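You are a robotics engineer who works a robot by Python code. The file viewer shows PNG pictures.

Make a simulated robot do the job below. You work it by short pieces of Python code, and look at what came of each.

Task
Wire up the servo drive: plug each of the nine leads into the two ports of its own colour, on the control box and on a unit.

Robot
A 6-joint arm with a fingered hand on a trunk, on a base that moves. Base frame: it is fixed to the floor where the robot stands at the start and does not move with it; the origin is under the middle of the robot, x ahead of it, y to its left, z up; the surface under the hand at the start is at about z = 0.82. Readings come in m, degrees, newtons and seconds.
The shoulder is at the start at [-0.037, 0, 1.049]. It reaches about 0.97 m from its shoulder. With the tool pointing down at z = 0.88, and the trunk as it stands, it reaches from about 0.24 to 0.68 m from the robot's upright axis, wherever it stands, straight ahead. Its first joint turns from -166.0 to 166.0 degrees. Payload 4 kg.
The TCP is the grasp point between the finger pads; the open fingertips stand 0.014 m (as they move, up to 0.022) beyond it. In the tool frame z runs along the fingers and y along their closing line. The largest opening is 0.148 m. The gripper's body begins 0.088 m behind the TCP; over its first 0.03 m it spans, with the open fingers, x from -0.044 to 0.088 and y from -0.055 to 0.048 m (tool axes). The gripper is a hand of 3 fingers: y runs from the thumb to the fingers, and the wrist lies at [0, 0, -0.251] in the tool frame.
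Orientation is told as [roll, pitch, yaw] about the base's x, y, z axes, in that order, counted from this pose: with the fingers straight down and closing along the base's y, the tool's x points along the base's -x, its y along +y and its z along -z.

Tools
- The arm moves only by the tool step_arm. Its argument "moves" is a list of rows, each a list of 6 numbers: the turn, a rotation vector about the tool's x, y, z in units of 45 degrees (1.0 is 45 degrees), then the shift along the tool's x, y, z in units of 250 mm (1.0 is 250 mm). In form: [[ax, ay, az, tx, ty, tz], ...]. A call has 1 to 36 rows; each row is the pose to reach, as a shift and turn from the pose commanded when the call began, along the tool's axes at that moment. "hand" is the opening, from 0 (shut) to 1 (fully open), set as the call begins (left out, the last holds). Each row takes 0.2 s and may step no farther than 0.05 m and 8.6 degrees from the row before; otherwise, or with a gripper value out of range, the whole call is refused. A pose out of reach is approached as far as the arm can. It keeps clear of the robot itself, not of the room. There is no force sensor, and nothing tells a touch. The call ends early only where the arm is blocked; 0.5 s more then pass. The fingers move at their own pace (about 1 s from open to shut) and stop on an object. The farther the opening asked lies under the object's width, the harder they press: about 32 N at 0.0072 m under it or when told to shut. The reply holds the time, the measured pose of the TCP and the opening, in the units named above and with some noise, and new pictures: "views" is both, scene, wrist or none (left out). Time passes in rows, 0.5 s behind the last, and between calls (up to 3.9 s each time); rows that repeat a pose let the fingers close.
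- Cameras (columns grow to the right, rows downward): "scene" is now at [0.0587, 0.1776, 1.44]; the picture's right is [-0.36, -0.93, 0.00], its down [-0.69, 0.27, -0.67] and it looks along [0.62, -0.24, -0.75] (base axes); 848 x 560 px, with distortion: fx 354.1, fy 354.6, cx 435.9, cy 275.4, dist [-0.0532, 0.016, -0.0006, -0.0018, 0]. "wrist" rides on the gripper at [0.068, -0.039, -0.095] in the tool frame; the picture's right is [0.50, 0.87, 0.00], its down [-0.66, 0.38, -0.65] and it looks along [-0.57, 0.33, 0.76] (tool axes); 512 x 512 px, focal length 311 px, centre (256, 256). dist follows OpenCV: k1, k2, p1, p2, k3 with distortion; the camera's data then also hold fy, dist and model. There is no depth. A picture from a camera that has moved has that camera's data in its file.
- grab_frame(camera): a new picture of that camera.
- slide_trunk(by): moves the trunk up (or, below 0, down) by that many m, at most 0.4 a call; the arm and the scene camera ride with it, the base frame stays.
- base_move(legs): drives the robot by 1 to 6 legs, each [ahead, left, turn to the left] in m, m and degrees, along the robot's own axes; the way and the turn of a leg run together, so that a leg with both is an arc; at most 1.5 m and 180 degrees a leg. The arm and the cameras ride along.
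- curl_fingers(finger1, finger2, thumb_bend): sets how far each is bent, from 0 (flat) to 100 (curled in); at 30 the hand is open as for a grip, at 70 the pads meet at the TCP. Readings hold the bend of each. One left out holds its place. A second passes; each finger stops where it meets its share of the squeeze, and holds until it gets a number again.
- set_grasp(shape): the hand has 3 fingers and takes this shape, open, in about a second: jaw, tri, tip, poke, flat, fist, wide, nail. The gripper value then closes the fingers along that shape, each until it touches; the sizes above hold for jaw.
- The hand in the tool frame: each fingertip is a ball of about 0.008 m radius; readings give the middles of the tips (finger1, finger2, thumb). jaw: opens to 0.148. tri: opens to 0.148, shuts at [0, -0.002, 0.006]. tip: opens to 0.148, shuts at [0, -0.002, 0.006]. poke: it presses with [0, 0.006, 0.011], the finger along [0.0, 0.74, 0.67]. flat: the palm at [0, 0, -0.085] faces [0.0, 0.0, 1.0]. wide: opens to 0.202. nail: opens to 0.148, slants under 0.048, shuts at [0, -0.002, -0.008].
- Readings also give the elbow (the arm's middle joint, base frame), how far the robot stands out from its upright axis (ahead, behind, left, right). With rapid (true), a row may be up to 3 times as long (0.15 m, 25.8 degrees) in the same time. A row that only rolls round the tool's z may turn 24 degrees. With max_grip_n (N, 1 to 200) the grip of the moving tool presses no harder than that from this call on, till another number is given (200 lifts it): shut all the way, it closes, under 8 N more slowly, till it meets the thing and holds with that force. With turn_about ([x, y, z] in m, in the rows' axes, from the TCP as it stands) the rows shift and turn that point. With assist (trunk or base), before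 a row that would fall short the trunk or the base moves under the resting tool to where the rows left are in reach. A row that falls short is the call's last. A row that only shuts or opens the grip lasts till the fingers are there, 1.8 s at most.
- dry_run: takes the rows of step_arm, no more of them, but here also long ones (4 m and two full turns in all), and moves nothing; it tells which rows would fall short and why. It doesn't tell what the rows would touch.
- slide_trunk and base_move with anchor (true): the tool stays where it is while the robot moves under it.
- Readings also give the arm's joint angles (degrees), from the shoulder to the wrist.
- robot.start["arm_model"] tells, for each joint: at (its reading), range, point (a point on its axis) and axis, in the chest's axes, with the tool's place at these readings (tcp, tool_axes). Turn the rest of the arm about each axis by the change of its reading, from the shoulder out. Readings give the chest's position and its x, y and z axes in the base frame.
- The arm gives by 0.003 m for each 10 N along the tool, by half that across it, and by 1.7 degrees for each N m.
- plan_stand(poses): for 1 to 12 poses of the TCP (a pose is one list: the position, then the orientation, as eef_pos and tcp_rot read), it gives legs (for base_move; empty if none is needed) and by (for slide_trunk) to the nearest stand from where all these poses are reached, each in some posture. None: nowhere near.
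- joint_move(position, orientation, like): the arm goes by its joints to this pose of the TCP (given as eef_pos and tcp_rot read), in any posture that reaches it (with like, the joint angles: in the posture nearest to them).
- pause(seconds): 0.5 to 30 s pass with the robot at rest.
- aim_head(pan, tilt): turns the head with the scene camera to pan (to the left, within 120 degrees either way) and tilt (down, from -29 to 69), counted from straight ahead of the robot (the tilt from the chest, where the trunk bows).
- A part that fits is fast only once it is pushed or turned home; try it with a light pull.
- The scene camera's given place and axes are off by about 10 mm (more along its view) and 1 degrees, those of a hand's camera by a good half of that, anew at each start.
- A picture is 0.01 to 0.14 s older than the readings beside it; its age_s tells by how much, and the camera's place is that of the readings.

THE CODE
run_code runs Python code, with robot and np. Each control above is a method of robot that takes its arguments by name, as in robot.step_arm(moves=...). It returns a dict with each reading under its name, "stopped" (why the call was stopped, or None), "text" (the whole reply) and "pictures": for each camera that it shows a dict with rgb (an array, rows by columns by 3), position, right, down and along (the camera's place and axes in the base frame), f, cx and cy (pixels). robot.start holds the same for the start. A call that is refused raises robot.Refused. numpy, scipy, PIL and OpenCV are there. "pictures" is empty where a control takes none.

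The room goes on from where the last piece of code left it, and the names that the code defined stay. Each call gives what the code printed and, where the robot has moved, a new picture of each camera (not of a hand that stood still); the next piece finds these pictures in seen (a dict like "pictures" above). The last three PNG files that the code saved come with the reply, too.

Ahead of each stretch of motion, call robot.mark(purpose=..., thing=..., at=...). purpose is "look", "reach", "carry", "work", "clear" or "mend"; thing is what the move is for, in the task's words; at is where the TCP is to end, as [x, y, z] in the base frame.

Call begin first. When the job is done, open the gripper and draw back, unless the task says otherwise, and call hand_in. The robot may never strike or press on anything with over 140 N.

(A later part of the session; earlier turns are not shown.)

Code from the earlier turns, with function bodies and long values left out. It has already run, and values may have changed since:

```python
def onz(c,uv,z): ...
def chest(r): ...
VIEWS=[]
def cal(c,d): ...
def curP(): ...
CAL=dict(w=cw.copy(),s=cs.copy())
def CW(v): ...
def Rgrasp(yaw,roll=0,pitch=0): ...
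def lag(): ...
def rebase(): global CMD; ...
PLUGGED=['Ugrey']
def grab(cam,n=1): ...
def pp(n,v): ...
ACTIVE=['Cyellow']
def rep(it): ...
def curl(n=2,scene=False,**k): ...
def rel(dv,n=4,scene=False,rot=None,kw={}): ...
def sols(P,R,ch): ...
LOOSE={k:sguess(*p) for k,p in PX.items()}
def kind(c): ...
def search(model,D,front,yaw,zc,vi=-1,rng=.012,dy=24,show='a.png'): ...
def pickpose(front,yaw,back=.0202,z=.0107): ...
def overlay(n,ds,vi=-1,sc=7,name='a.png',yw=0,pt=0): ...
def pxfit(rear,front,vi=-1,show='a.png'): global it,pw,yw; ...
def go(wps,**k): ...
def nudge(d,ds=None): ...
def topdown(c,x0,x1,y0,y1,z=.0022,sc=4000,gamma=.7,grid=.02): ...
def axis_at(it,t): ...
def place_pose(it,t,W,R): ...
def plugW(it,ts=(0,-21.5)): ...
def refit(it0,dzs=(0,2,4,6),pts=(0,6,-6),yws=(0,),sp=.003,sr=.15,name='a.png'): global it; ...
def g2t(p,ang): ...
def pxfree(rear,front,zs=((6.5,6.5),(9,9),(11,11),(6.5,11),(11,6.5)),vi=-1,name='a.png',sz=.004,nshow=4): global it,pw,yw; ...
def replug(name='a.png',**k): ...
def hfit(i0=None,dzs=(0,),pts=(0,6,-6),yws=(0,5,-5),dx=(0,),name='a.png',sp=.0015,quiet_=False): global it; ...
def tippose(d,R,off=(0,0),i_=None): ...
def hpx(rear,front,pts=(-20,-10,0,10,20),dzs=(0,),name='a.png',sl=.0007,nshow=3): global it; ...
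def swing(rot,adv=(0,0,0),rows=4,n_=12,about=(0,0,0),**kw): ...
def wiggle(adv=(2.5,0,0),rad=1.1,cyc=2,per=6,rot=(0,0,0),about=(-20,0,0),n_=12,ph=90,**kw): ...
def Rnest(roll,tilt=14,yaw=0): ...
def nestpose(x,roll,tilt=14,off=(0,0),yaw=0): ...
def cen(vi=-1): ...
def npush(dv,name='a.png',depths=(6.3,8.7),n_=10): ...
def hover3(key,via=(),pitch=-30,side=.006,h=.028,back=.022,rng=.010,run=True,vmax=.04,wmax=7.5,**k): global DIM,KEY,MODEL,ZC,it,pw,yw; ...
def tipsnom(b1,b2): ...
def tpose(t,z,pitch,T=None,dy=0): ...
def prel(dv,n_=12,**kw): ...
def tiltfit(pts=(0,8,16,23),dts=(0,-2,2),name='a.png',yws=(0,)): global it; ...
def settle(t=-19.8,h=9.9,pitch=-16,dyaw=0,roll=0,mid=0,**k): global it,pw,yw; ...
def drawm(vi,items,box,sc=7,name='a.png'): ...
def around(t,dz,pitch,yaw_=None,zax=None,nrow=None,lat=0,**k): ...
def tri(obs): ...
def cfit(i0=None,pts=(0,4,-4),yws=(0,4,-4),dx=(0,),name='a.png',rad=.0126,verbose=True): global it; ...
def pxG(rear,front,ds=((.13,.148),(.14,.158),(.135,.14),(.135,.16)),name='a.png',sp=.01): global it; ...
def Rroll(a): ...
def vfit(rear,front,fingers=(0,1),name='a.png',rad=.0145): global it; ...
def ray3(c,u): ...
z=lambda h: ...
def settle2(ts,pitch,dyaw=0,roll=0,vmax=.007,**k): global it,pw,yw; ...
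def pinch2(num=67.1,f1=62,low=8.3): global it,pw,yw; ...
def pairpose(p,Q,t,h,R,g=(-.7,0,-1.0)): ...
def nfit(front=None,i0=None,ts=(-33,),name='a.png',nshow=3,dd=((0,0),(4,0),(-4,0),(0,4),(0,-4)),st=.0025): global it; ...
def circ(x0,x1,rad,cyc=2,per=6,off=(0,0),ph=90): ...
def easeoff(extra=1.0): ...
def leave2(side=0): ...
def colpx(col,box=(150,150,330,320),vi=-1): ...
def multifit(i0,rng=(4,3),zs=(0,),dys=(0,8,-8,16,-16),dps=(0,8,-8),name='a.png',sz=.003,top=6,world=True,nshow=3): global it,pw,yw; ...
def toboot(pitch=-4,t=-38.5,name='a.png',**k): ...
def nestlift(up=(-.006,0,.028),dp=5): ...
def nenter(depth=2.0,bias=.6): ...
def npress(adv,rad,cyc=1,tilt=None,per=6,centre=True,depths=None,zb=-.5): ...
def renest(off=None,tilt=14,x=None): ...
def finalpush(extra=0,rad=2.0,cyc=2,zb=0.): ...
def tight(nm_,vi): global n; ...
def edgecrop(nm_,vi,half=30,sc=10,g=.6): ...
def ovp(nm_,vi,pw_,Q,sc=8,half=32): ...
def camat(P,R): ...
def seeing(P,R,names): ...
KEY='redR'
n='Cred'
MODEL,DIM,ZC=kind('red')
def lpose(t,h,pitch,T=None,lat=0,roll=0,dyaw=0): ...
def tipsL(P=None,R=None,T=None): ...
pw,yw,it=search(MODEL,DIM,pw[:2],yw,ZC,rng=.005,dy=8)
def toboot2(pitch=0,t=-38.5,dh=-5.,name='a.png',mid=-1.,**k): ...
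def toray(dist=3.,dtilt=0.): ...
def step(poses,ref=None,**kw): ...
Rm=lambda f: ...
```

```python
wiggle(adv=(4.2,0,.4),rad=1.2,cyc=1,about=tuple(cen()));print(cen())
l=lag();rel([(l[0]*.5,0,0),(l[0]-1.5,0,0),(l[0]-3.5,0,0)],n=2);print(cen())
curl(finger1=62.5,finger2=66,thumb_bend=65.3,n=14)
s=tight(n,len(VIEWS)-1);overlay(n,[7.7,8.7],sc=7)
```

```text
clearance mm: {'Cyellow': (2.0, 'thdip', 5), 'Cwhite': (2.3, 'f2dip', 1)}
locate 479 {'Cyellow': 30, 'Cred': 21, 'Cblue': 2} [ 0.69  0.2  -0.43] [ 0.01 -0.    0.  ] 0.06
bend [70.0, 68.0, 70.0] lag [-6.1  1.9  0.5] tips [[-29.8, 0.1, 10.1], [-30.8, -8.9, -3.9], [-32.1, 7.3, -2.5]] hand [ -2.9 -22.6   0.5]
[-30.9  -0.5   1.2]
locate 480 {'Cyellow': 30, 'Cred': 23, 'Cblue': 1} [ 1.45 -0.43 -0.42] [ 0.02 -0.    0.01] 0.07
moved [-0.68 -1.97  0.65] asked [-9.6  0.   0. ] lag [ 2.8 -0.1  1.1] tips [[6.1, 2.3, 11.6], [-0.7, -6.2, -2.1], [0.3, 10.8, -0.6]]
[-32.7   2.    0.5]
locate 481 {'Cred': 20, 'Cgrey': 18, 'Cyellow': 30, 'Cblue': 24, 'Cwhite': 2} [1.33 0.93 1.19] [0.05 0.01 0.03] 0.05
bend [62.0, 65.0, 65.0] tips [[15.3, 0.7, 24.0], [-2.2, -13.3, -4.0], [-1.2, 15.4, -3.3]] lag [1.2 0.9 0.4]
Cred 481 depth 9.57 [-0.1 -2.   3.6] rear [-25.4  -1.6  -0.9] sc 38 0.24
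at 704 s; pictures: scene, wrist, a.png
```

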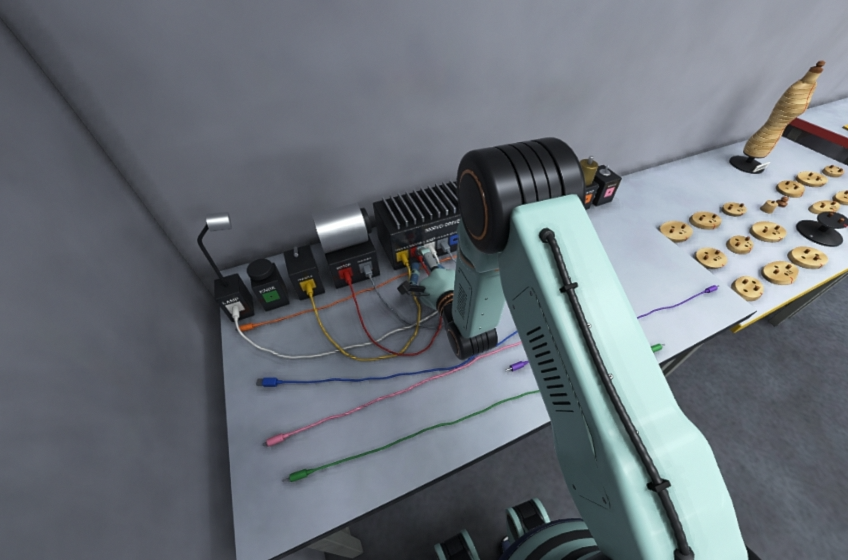

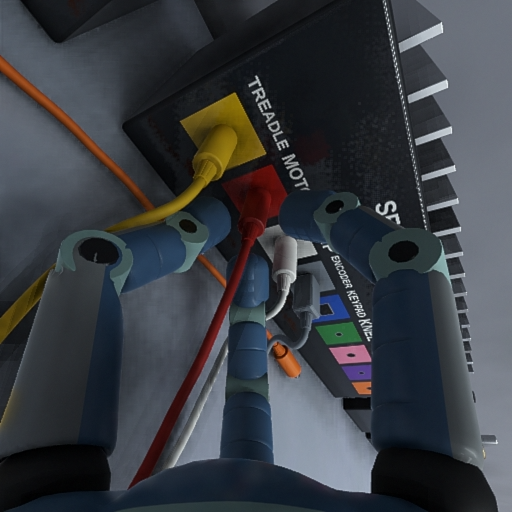

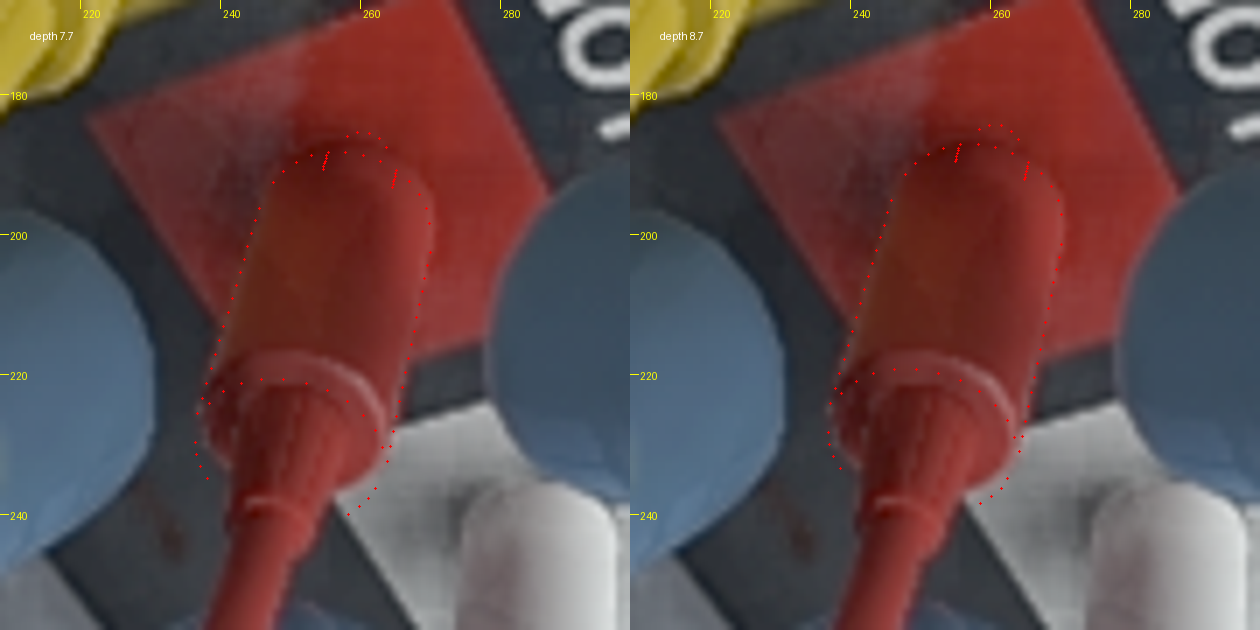

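```python
PLUGGED.append('Cred')
cs=cal(grab('scene',12),CAL['s']);topdown(cs,.40,.83,.14,.54,sc=2700).save('a.png')
for f,y in (((.439,.42),84),):
    for pt in (-8,-14):
        P,R=pickpose(f,y)[0],Rgrasp(y,0,pt);print(pt,sols(P,R,chest(VIEWS[-1]['r'])))
for X,hd in (((.50,.40),70),((.56,.39),55),((.64,.38),40),((.64,.38),25)):
    print(X,hd,sols(np.r_[X,.835],Rgrasp(hd,0,-8),chest(VIEWS[-1]['r'])))
```

```text
-8 [[-24, 34, 140, -57, -47, 56], [-24, 34, 140, 123, 47, -124]]
-14 [[-27, 31, 139, -57, -38, 60], [-27, 31, 139, 123, 38, -120]]
(0.5, 0.4) 70 [[-25, 34, 136, -45, -45, 58], [-25, 34, 136, 135, 45, -122]]
(0.56, 0.39) 55 [[-25, 35, 133, -29, -43, 59], [-25, 35, 133, 151, 43, -121]]
(0.64, 0.38) 40 [[-26, 37, 124, -14, -37, 59]]
(0.64, 0.38) 25 [[-33, 37, 124, 14, -39, 50]]
at 704 s; pictures: a.png
```

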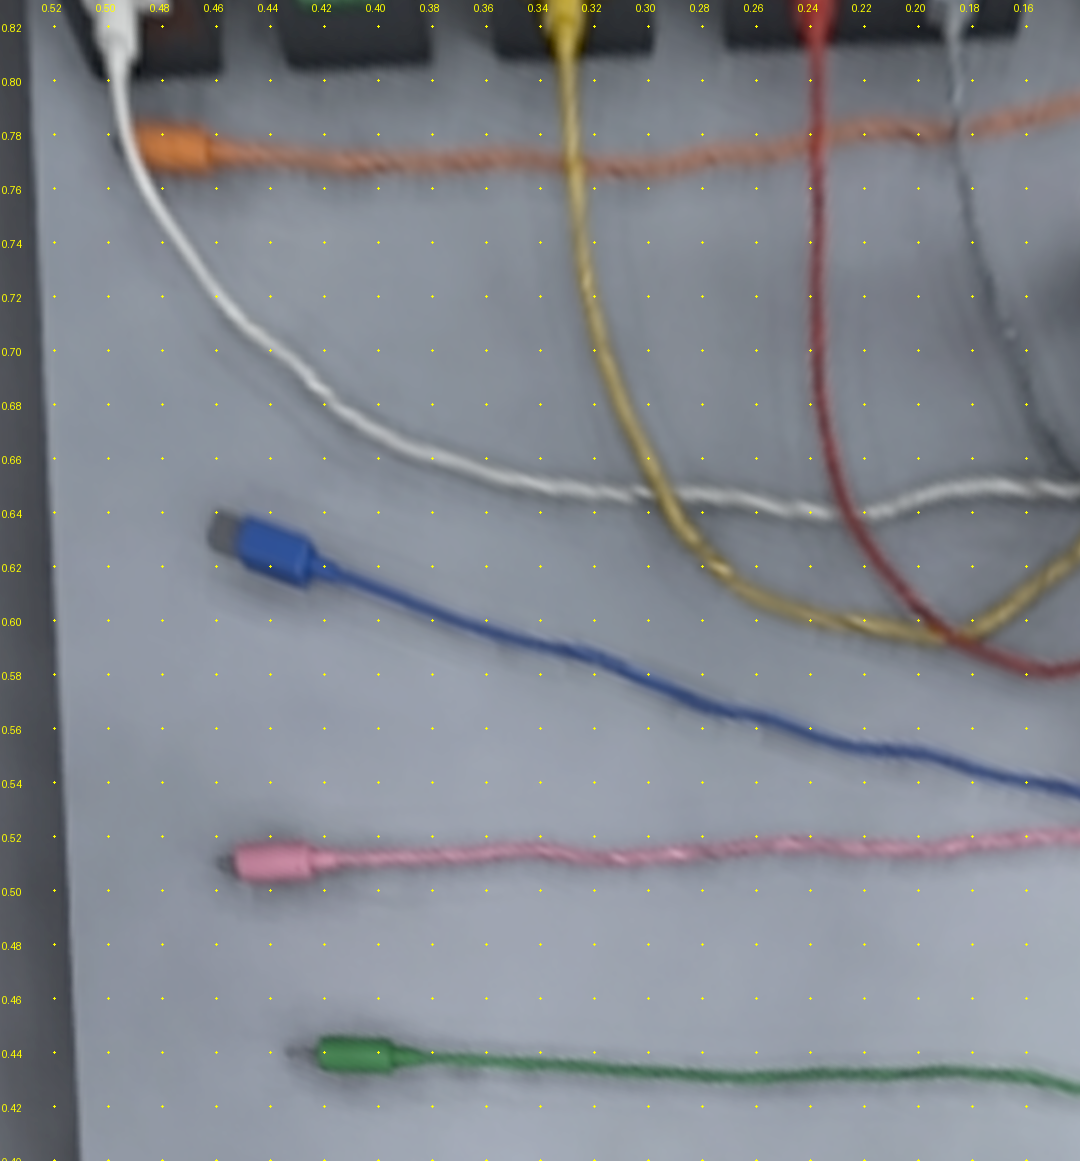

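```python
robot.mark(purpose='clear',thing='red lead plug',at=[float(x) for x in pp(n,(-60,0,50))])
curl(finger1=62,finger2=64.7,thumb_bend=64.7)
rebase();L2=leave2(.15);n='Ugreen';ACTIVE[:]=[n];LOOSE['greenL']=(np.array([.4386,.420]),85.)
via=L2+[(np.array([.68,.19,.95]),Rgrasp(25,0,5)),(np.array([.54,.34,.92]),Rgrasp(62,0,-6))]
hover3('greenL',via,pitch=-8,side=.002,h=.026,back=.026,run=False,vmax=.035)
hover3('greenL',via,pitch=-8,side=.002,h=.026,back=.026,vmax=.035)
rep(it)
```

```text
locate 482 {'Cred': 21, 'Cgrey': 19, 'Cyellow': 30, 'Cblue': 24, 'Cwhite': 3} [1.36 0.84 1.2 ] [0.05 0.01 0.03] 0.05
bend [62.0, 64.0, 64.0] tips [[15.1, 0.8, 23.5], [-2.7, -15.8, -4.1], [-3.0, 16.7, -3.8]] lag [1.7 0.9 0.8]
clearance mm: {'Cyellow': (0.9, 'thdist', 0), 'Cwhite': (1.0, 'f2dist', 0), 'Cred': (5.7, 'f2tip', 0)}
19 rows; q min [-23.  18. 119. -63. -77.  58.] max [  5.  49. 144.  -5. -41.  72.] err 0.0
clearance mm: {'Cyellow': (0.9, 'thdist', 0), 'Cwhite': (1.0, 'f2dist', 0), 'Cred': (5.7, 'f2tip', 0)}
19 rows; q min [-23.  18. 119. -63. -77.  58.] max [  5.  49. 144.  -5. -41.  72.] err 0.0
locate 483 {} [0. 0. 0.] [0. 0. 0.] None
miss mm [-1.8  0.6  0.5] deg [-0.2  0.1 -0.2] lag [-1.8  0.6  0.5] bend [62.0, 64.0, 64.0] tips [[15.1, 0.8, 23.5], [-2.7, -16.6, -4.5], [-3.0, 16.7, -3.8]]
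found [0.4387 0.4194 0.8275] 86.7 off guess [ 0.1 -0.6] 1.7 scores [48, 48, 48, 48, 48] med 0.16
483 G [ 27.7  -3.9 -16.3] [-0.4 -8.1  2. ] n 59 sc 48 med 0.16 f1,f2,th in plug [[-6.7, 4.8, 41.2], [-28.8, -11.8, 15.9], [-27.9, 21.5, 16.7]]
at 709 s; pictures: scene, wrist, a.png
```

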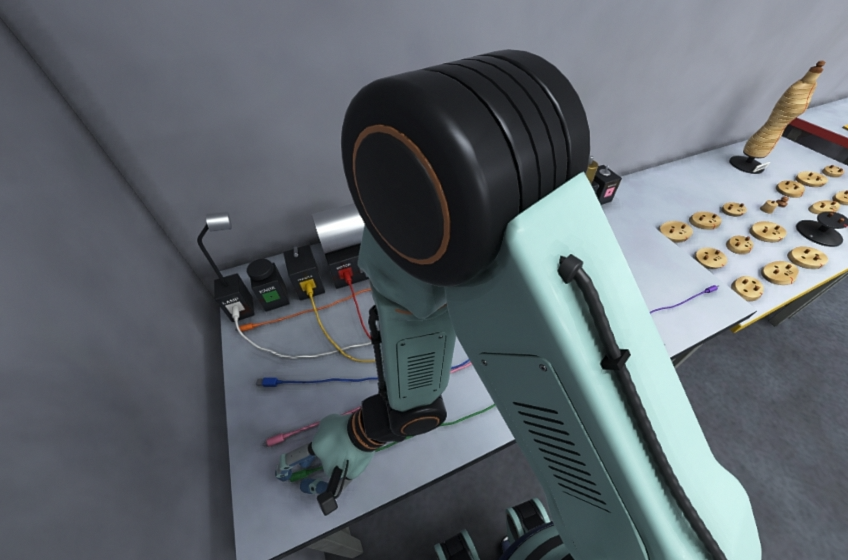

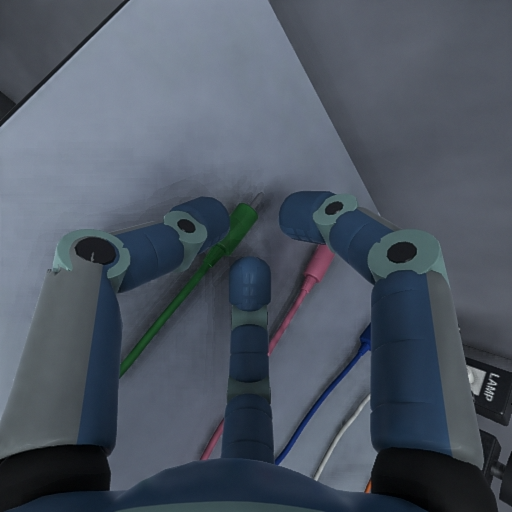

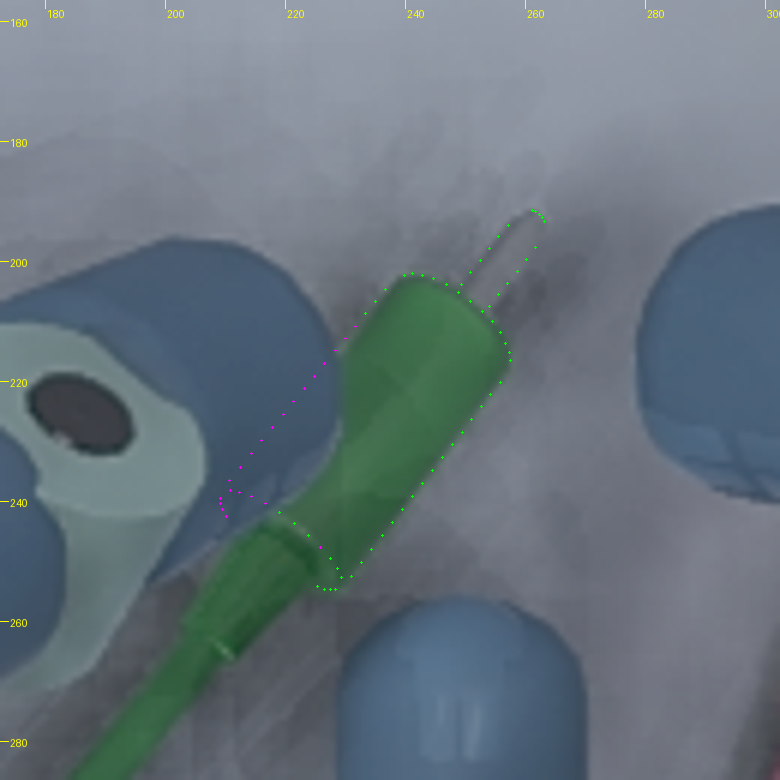

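```python
settle2([(-22,16),(-19.5,9.6)],-8)
pinch2(67.1);itT=it
from scipy.optimize import minimize
from scipy.interpolate import CubicSpline
def resample(pts,ds=.015):
    pts=np.array(pts,float);s=np.r_[0,np.cumsum(np.linalg.norm(np.diff(pts,axis=0),axis=1))];f=CubicSpline(s,pts,bc_type='natural');q=f(np.linspace(0,s[-1],500))
    s=np.r_[0,np.cumsum(np.linalg.norm(np.diff(q,axis=0),axis=1))];N=int(round(s[-1]/ds));u=np.linspace(0,s[-1],N+1);return np.c_[np.interp(u,s,q[:,0]),np.interp(u,s,q[:,1])]
def trail(X,way,ell=.10,free=.08,fixed=False,stepl=.01,endw=.05):
    """X: nodes from the held plug to the far end; way: points for the held end. Returns headings and shapes"""
    ds=np.linalg.norm(np.diff(X,axis=0),axis=1).mean();d=np.diff(X,axis=0);th=np.unwrap(np.arctan2(d[:,1],d[:,0]));N=len(th);w=np.ones(N+1)*ds;w[:int(free/ds)]=0;w[-1]+=endw
    kb=np.ones(N-1)*ell**3/ds;kb[0]*=5;E0=X[-1].copy();t0=th[-1];out=[];X=X.copy()
    def nodes(a,p): return np.vstack([p,p+np.cumsum(np.c_[np.cos(a),np.sin(a)],0)*ds])
    X=nodes(th,X[0]);E0=X[-1].copy();p0=X[0].copy()
    for g in way:
        g=np.array(g,float);m=max(1,int(np.linalg.norm(g-p0)/stepl))
        for k in range(1,m+1):
            p=p0+(g-p0)*k/m
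            def f(a):
                Y=nodes(a,p);D=Y-X;r=np.sqrt((D*D).sum(1)+1e-8);c=np.diff(a);E=.5*np.sum(kb*c*c)+np.sum(w*r);G=w[:,None]*D/r[:,None];ga=np.zeros(N);ga[1:]+=kb*c;ga[:-1]-=kb*c
                if fixed: e=Y[-1]-E0;E+=500*e@e+.5*(a[-1]-t0)**2;G[-1]+=1000*e;ga[-1]+=a[-1]-t0
                S=np.cumsum(G[::-1],0)[::-1][1:];ga+=ds*(-np.sin(a)*S[:,0]+np.cos(a)*S[:,1]);return E*1e3,ga*1e3
            th=minimize(f,th,jac=True,method='L-BFGS-B',options=dict(maxiter=1500,ftol=1e-13,gtol=1e-8)).x;X=nodes(th,p)
        p0=g;out.append(((np.degrees(th[0])+360)%360-180,X.copy()))
    return out
Xg=resample([(.4376,.40),(.434,.30),(.432,.18),(.427,.06),(.42,-.06),(.415,-.2),(.407,-.31)])
way=[(.48,.405),(.53,.412),(.58,.422),(.623,.433)]
for ell in (.06,.09,.13): o=trail(Xg,way,ell);print(ell,[round(a) for a,_ in o],o[-1][1][-1].round(3))
Xr=resample([(.637,-.207),(.633,-.1),(.64,0),(.645,.06),(.665,.12),(.70,.18),(.745,.225),(.785,.24)])
for ell in (.06,.09,.13): o=trail(Xr,[(.562,-.196)],ell,fixed=True);print('red',ell,round(o[-1][0]),o[-1][1][[7,13,18]].round(3).tolist())
```

```text
clearance mm: {'table': (1.2, 'f2tip', 4)}
5 rows; q min [-24.  31. 138. -63. -46.  58.] max [-24.  34. 141. -61. -45.  59.] err 0.0
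locate 484 {} [0. 0. 0.] [0. 0. 0.] None
miss mm [ 0.3  1.3 -1.4] deg [-0.2  0.2  0. ] lag [ 0.3  1.3 -1.4] bend [62.0, 64.0, 64.0] tips [[15.1, 0.8, 23.5], [-2.7, -16.6, -4.5], [-3.0, 16.7, -3.8]]
on table [0.438  0.4197 0.8275] 87.3 scores [52, 52, 52, 52, 52, 52, 52] sd [0.1  0.11] 0.3
484 G [15.7  0.8 -3.2] [-0.3 -8.2  0.6] n 67 sc 52 med 0.21 f1,f2,th in plug [[3.2, -0.1, 26.5], [-18.6, -17.2, 1.3], [-18.4, 16.1, 2.1]]
heights [33.   7.8  8.6]
locate 485 {} [0. 0. 0.] [0. 0. 0.] None
bend [62.0, 67.0, 66.0] tips [[15.1, 0.8, 23.5], [-1.3, -11.3, -1.6], [-1.3, 13.5, -2.2]] lag [ 0.3  1.1 -1.4]
[33.  10.5  9.9]
on table [0.4377 0.4201 0.8275] 87.6 scores [34, 34, 35, 34, 35, 34, 34] sd [0.12 0.12] 0.4
485 G [16.3  1.2 -3.1] [-0.3 -8.1  0.8] n 52 sc 35 med 0.3 f1,f2,th in plug [[2.6, -0.5, 26.5], [-17.4, -12.2, 3.9], [-17.1, 12.6, 3.4]]
moved [ 0.1 -1.2 -1.4] asked [ 0.   0.  -1.9] h [31.6  9.2  9.3]
on table [0.4403 0.4202 0.8275] 87.1 scores [24, 36, 20, 25, 26, 25, 22] sd [0.12 0.12] 0.4
486 G [16.2 -0.1 -1.7] [-0.2 -8.2  0.5] n 52 sc 36 med 0.22 f1,f2,th in plug [[2.5, 0.8, 25.1], [-18.1, -12.5, 2.7], [-18.2, 12.5, 2.8]]
[62.0, 67.0, 66.0]
0.06 [74, 66, 60, 56] [ 0.412 -0.233]
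0.09 [74, 66, 60, 57] [ 0.411 -0.234]
0.13 [75, 67, 61, 57] [ 0.41  -0.234]
red 0.06 -117 [[0.608, -0.102], [0.634, -0.017], [0.649, 0.056]]
red 0.09 -116 [[0.605, -0.101], [0.632, -0.016], [0.649, 0.057]]
red 0.13 -113 [[0.602, -0.099], [0.628, -0.014], [0.647, 0.058]]
at 712 s; pictures: scene, wrist, a.png
```

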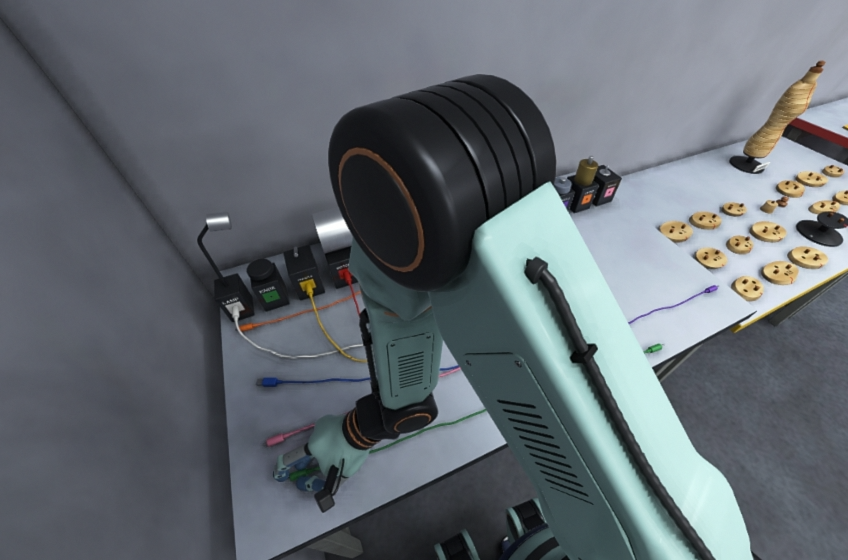

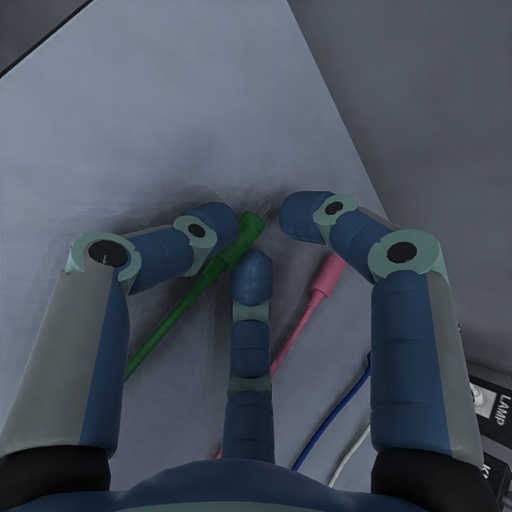

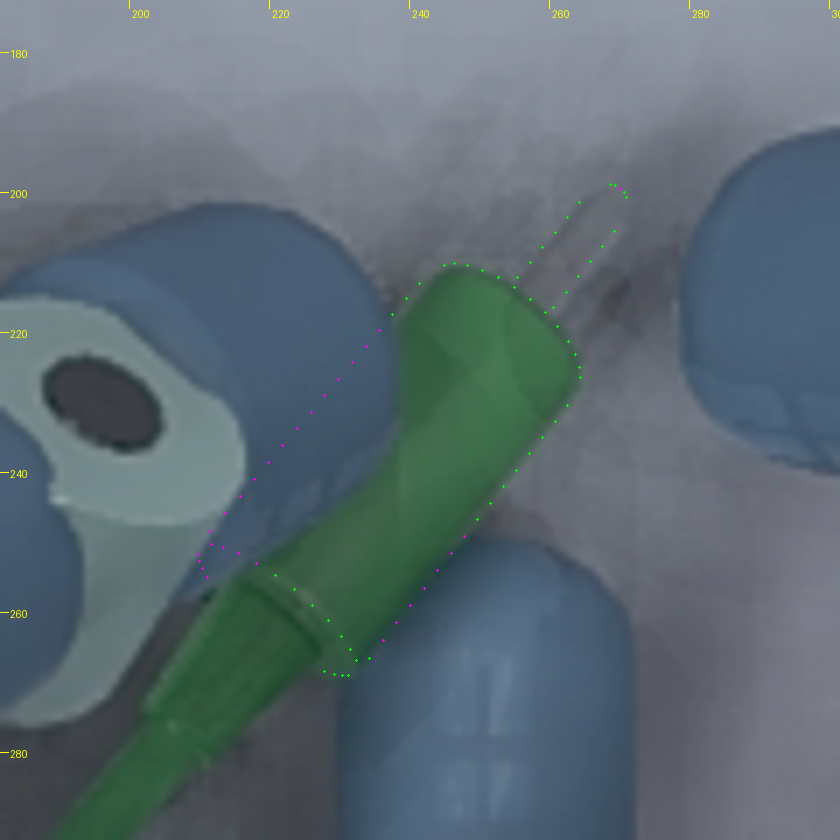

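```python
def carrylow(pts,hs,yaws,X,hd,h=.021,t=-15,pitch=-8,vmax=.016,**k):
    """light pinch: t of the plug through pts (xy) at heights hs, the hand turning to yaws, and on to X"""
    rebase();P0,R0=curP();W=[(P0+[0,0,.008],R0)]
    for xy,hh,y in zip(pts,hs,yaws): W.append(place_pose(itT,t,np.r_[xy,.821+hh],Rgrasp(y,0,pitch)))
    W.append(place_pose(itT,t,np.r_[X,.821+h],Rgrasp(hd,0,pitch)))
    robot.mark(purpose='carry',thing=KEY[:-1]+' lead plug',at=[float(x) for x in W[-1][0]])
    go(W,vmax=vmax,wmax=5,n=10,scene=False,usecmd=False,**k);hfit(itT,yws=(0,6,-6,12,-12),pts=(0,6,-6));plugW(it,(0,-18,-35))
carrylow([(.46,.408),(.51,.416),(.57,.427),(.615,.436)],[.024,.030,.030,.026],[81,71,64,61],(.6235,.438),60,h=.022)
topdown(CW(VIEWS[-1]),.58,.67,.39,.49,z=.0093,sc=8000,grid=.01).save('b.png')
```

```text
clearance mm: {'table': (4.8, 'f2tip', 0)}
15 rows; q min [-26.  31. 117. -62. -45.  59.] max [-24.  37. 138. -45. -33.  73.] err 0.0
locate 487 {} [0. 0. 0.] [0. 0. 0.] None
miss mm [ 1.3  0.1 -0.6] deg [0.2 0.1 0.2] lag [ 1.3  0.1 -0.6] bend [62.0, 67.0, 67.0] tips [[15.1, 0.8, 23.5], [-1.4, -11.5, -1.1], [-1.8, 12.6, -2.3]]
[5, 6, 5, 5, 7, 7, 9, 3, 6, 4, 6, 6, 7, 4, 7]
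487 G [16.2  2.6 -3.8] [-0.7 -0.3  8.5] n 17 sc 10 med 0.19 f1,f2,th in plug [[-1.2, -2.0, 27.3], [-19.4, -11.4, 2.7], [-16.3, 12.5, 1.8]]
tip vs Ugreen (in, left, up) mm [-166.95   65.58  -27.51] angles [ 0.6  7.5 66.1]
axis [[629.6, 452.4, 19.3], [623.1, 435.7, 21.7], [617.0, 420.0, 23.9]] [ 0.6  7.5 68.8] tips h [46.5 24.4 23.4]
at 715 s; pictures: scene, wrist, a.png, b.png
```

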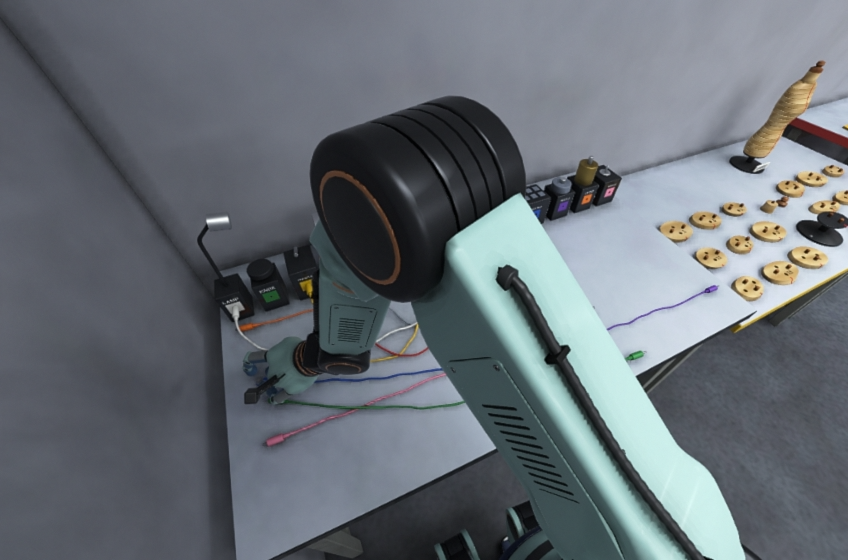

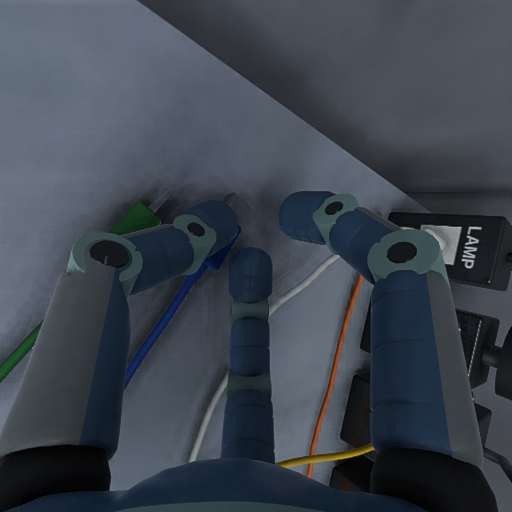

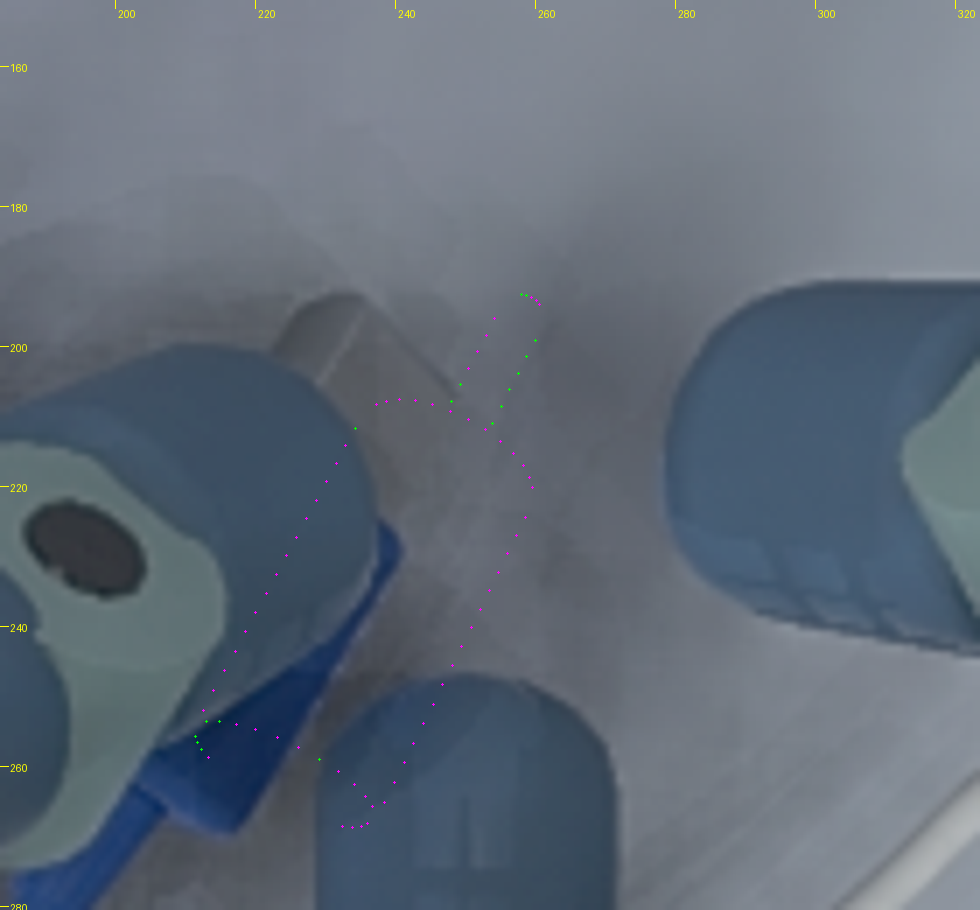

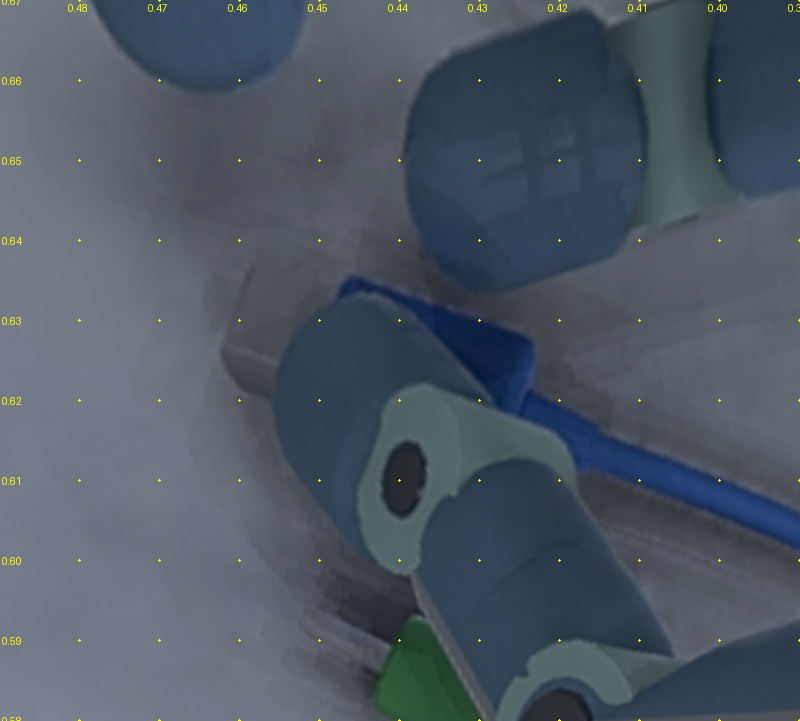

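```python
c=CW(VIEWS[-1]);a=onz(c,np.array([(149,213)],float),.8275)[0];b=onz(c,np.array([(5,373),(36,336)],float),.8245);print(a,b)
d=a-b[1];hd=np.degrees(np.arctan2(d[1],d[0]));print(hd)
pB,yB,iB=search(*kind('blue')[:2],(.628,.451),70,kind('blue')[2],rng=.004,dy=8,show='c.png')
pw=a;yw=hd
robot.mark(purpose='mend',thing='green lead plug',at=[float(x) for x in lpose(-19.5,9.6,-8)[0]])
curl(finger1=62,finger2=64.7,thumb_bend=64.7)
rebase();P0,R0=curP();P1,R1=lpose(-25,24,-8,lat=2)
go([((P0+P1)/2+[0,0,.005],R1),(P1,R1)],vmax=.012,n=10,scene=False,usecmd=False)
pw,yw,it=search(MODEL,DIM,pw[:2],yw,ZC,rng=.007,dy=12);rep(it)
topdown(CW(VIEWS[-1]),.54,.66,.37,.49,z=.0093,sc=7000,grid=.01).save('b.png')
```

```text
[0.5883 0.4404 0.8275] [[0.5551 0.3723 0.8245]
 [0.5612 0.3858 0.8245]]
63.57181307089441
found [0.6281 0.4488 0.8265] 70.7 off guess [ 0.1 -2.2] 0.7 scores [36, 37, 35, 36, 36] med 0.21
locate 488 {} [0. 0. 0.] [0. 0. 0.] None
bend [62.0, 64.0, 65.0] tips [[15.1, 0.8, 23.5], [-1.8, -16.1, -3.6], [-2.1, 16.0, -4.6]] lag [ 1.3  0.3 -0.7]
clearance mm: {}
7 rows; q min [-26.  34. 117. -49. -37.  68.] max [-25.  37. 125. -45. -33.  74.] err 0.0
locate 489 {} [0. 0. 0.] [0. 0. 0.] None
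miss mm [-0.1 -2.3 -0.2] deg [ 0.1 -0.1 -0.3] lag [-0.1 -2.3 -0.2] bend [62.0, 64.0, 65.0] tips [[15.1, 0.8, 23.5], [-1.8, -16.1, -3.6], [-2.1, 16.0, -4.6]]
found [0.5889 0.4387 0.8275] 62.4 off guess [ 0.5 -1.7] -1.2 scores [39, 41, 41, 39, 39] med 0.17
489 G [ 26.   -2.1 -17.7] [ 0.2 -7.8 -0.9] n 51 sc 41 med 0.17 f1,f2,th in plug [[-5.2, 2.9, 42.3], [-25.4, -14.4, 17.8], [-26.3, 17.7, 16.8]]
at 718 s; pictures: scene, wrist, c.png, a.png, b.png
```

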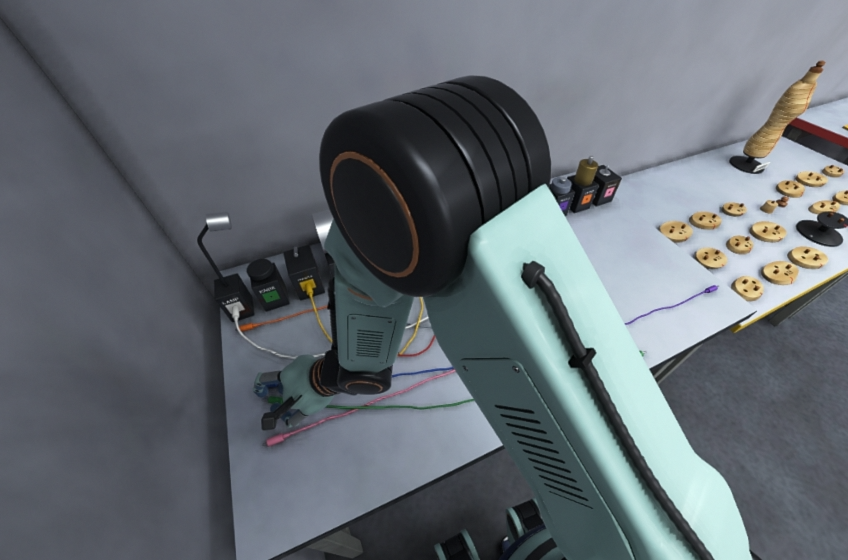

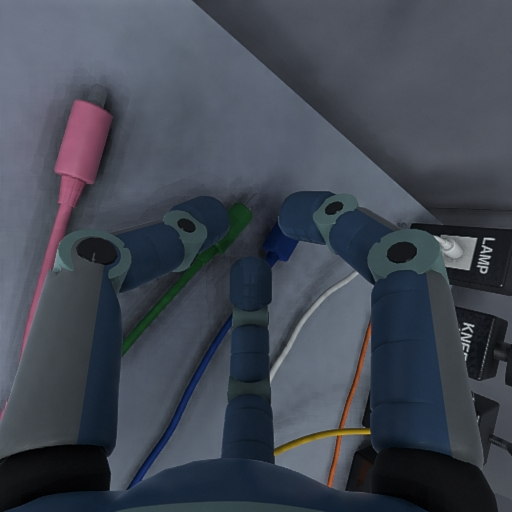

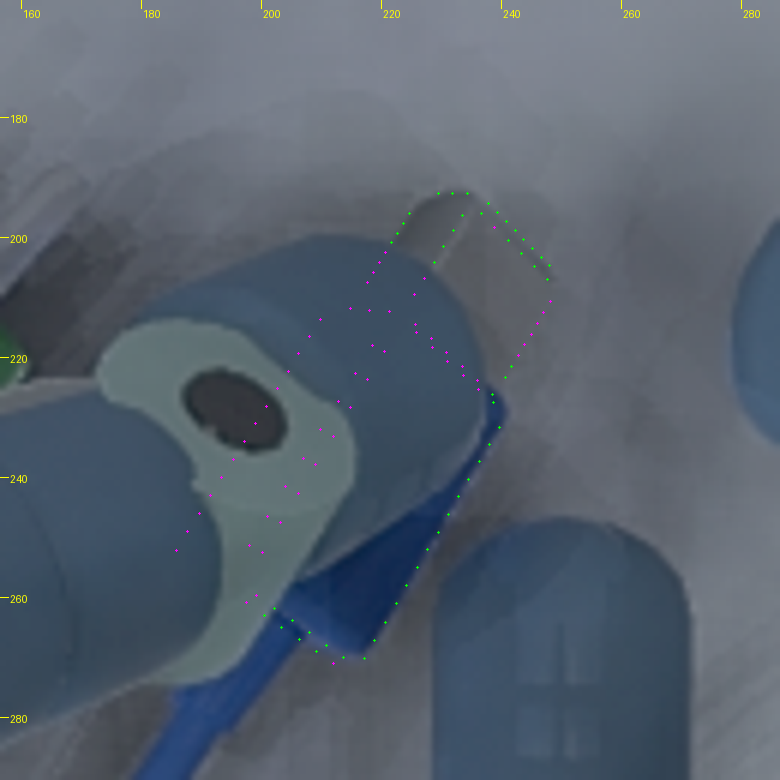

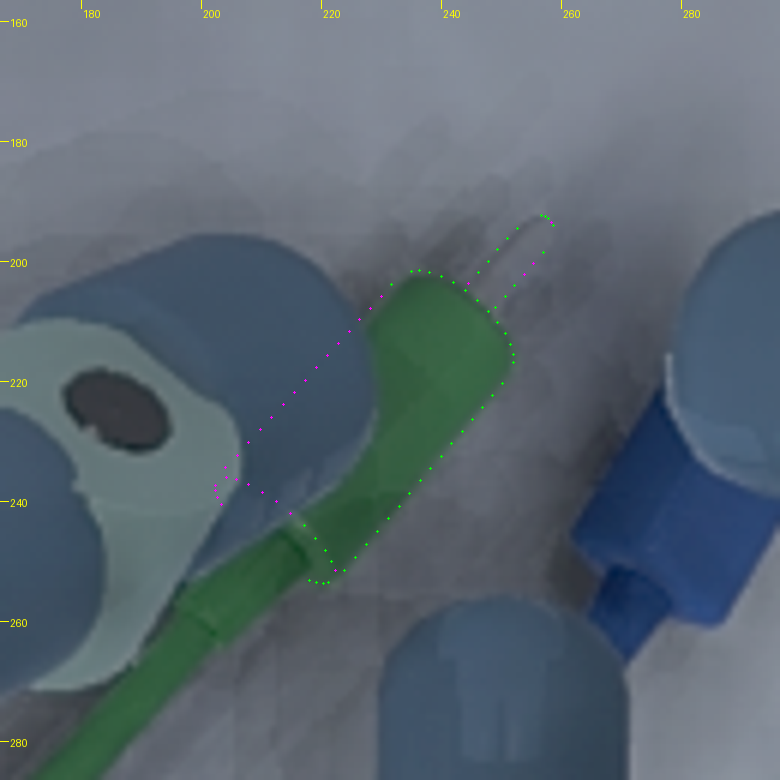

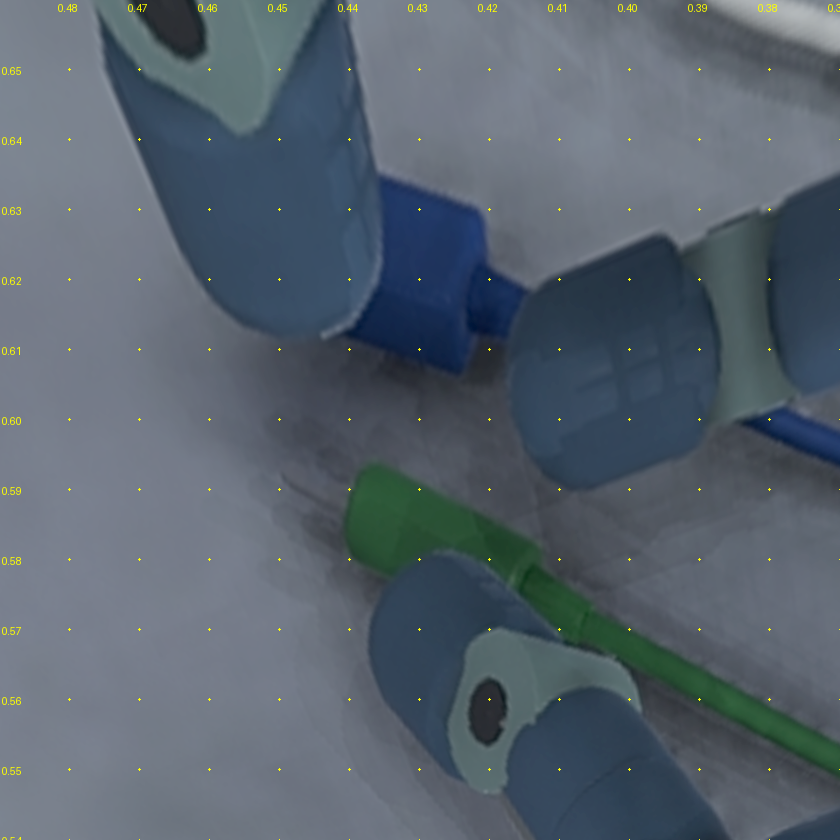

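```python
settle2([(-22,16),(-20.5,9.6)],-8)
pinch2(67.25,low=7.9);itT=it
```

```text
clearance mm: {'table': (1.2, 'thtip', 4)}
5 rows; q min [-25.  34. 124. -45. -38.  66.] max [-25.  37. 125. -42. -38.  68.] err 0.0
locate 490 {} [0. 0. 0.] [0. 0. 0.] None
miss mm [-2.   1.9  0.4] deg [0.1 0.  0.3] lag [-2.   1.9  0.4] bend [62.0, 64.0, 65.0] tips [[15.1, 0.8, 23.5], [-1.8, -16.1, -3.6], [-2.1, 16.0, -4.6]]
on table [0.5867 0.44   0.8275] 61.9 scores [42, 27, 43, 42, 28, 35, 26] sd [0.11 0.12] 0.3
490 G [18.4 -0.2 -4.8] [ 0.1 -7.8 -0.8] n 65 sc 43 med 0.27 f1,f2,th in plug [[0.6, 1.0, 28.5], [-19.6, -16.2, 3.9], [-20.5, 15.9, 3.0]]
heights [35.  10.4  9.6]
locate 491 {} [0. 0. 0.] [0. 0. 0.] None
bend [62.0, 68.0, 66.0] tips [[15.1, 0.8, 23.5], [-0.3, -10.4, -0.8], [-1.9, 12.0, -1.6]] lag [-2.1  1.9  0.5]
[35.1 13.2 12.6]
on table [0.5855 0.4408 0.8275] 64.2 scores [32, 18, 30, 32, 15, 30, 30] sd [0.12 0.13] 0.5
491 G [18.6  1.1 -4.8] [-0.3 -8.   1.4] n 44 sc 32 med 0.25 f1,f2,th in plug [[0.5, -0.3, 28.6], [-18.4, -11.0, 6.6], [-19.6, 11.4, 6.1]]
moved [ 0.8 -0.5 -4.5] asked [ 0.   0.  -3.2] h [30.6  8.4 10.2]
on table [0.5821 0.4415 0.8275] 64.7 scores [20, 20, 21, 21, 16, 17, 20] sd [0.14 0.16] 0.7
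492 G [16.3  4.9 -0.6] [-0.3 -8.   2. ] n 35 sc 21 med 0.35 f1,f2,th in plug [[2.0, -4.2, 24.0], [-17.1, -14.9, 1.9], [-20.2, 8.5, 3.7]]
[62.0, 67.0, 64.0]
at 721 s; pictures: scene, wrist, a.png
```

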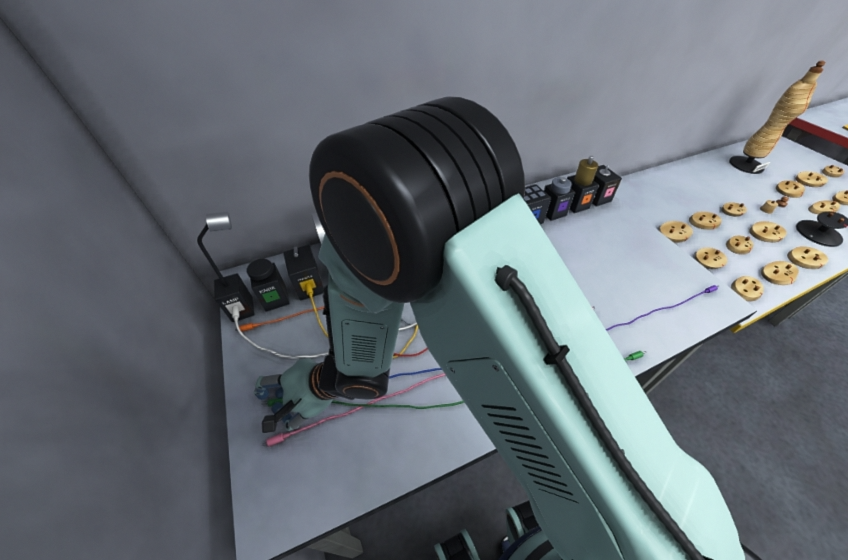

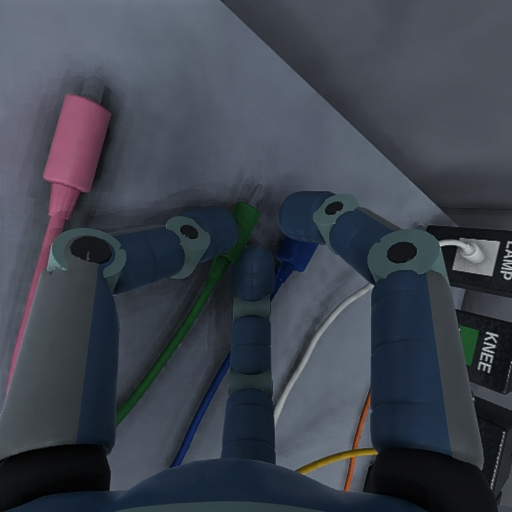

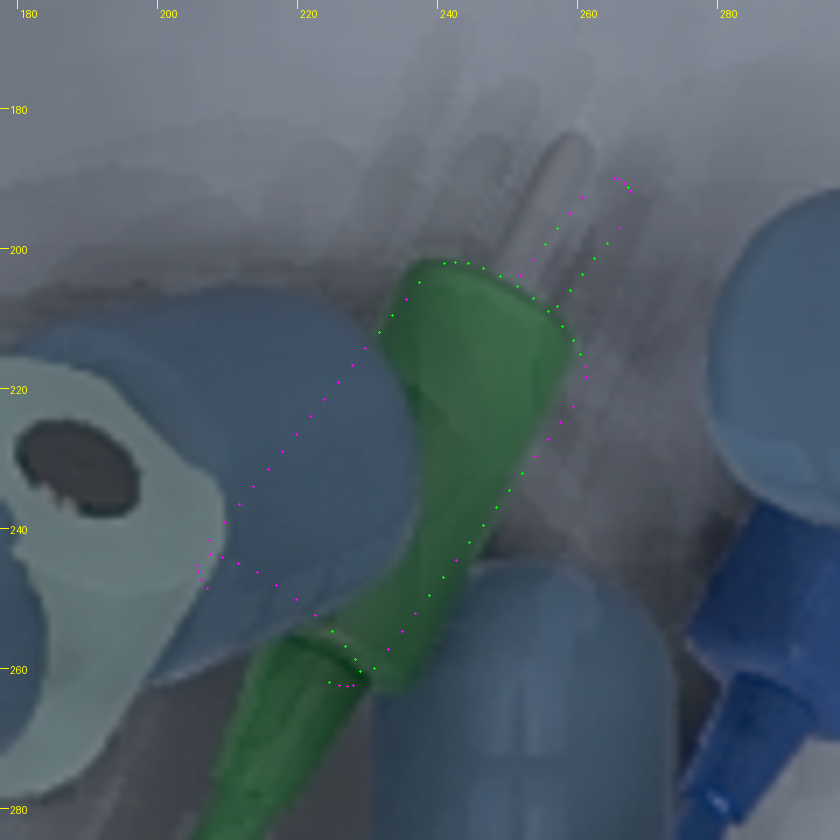

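```python
pxfit((225,257),(247,209));rep(it);print(VIEWS[-1]['r']['fingertips'],lag())
```

```text
on table [0.5801 0.4423 0.8275] 76.3 scores [31, 34, 34, 34, 34, 33, 34] sd [0.1  0.14] 0.5
[-222.3   45.7  -38.6] 73.6
492 G [16.1  7.1 -0.7] [-1.9 -7.7 13.6] n 47 sc 34 med 0.24 f1,f2,th in plug [[0.8, -6.7, 24.1], [-20.0, -13.5, 1.9], [-18.4, 10.1, 3.7]]
[[0.0204, 0.0109, 0.0057], [-0.0104, 0.0062, 0.0061], [0.0002, -0.0146, 0.0019]] [-1.3  2.3 -0.8]
at 721 s; pictures: a.png
```

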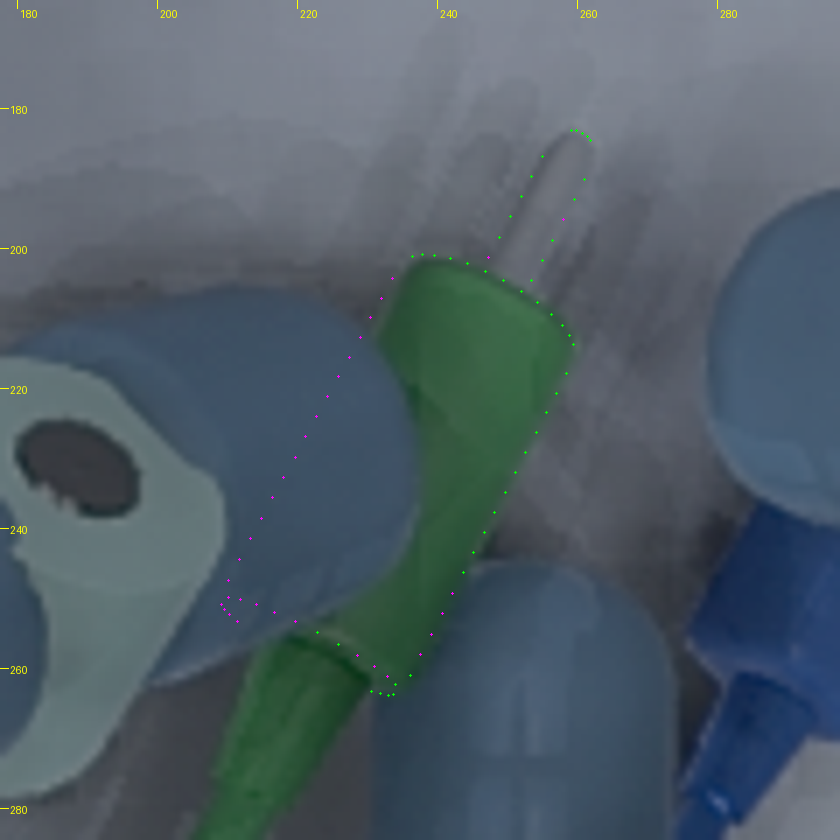

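```python
rebase();robot.mark(purpose='carry',thing='green lead plug',at=[.6228,.4335,.843])
prel([(0,0,2),(0,0,6),(0,0,10)],n_=10)
multifit(dict(it,vi=len(VIEWS)-1),rng=(3,5),zs=(0,-3,-6,-9),world=False);print(VIEWS[-1]['r']['bend'])
```

```text
moved [ 0.1  0.1 11.6] asked [ 0  0 10] h [42.1 18.2 20.1]
32 0.22 axis [[583.1, 439.0, 13.7], [573.6, 423.7, 14.1], [564.6, 409.3, 14.4]] [ 0.   1.2 58. ] tips h [42.1 18.2 20.1]
28 0.25 axis [[579.3, 439.5, 17.1], [572.9, 422.8, 15.9], [566.8, 406.9, 14.7]] [ 0.  -3.9 69. ] tips h [42.1 18.2 20.1]
26 0.21 axis [[586.4, 440.8, 9.8], [577.6, 425.3, 7.9], [569.3, 410.6, 6.0]] [ 0.  -6.2 60.5] tips h [42.1 18.2 20.1]
493 G [15.1  2.7 -5.3] [ 0.6 -6.7 -4.8] n 47 sc 32 med 0.22 f1,f2,th in plug [[3.5, -1.6, 28.6], [-15.5, -15.5, 4.3], [-15.7, 6.8, 6.2]]
[62.0, 66.0, 68.0]
at 722 s; pictures: scene, wrist, a.png
```

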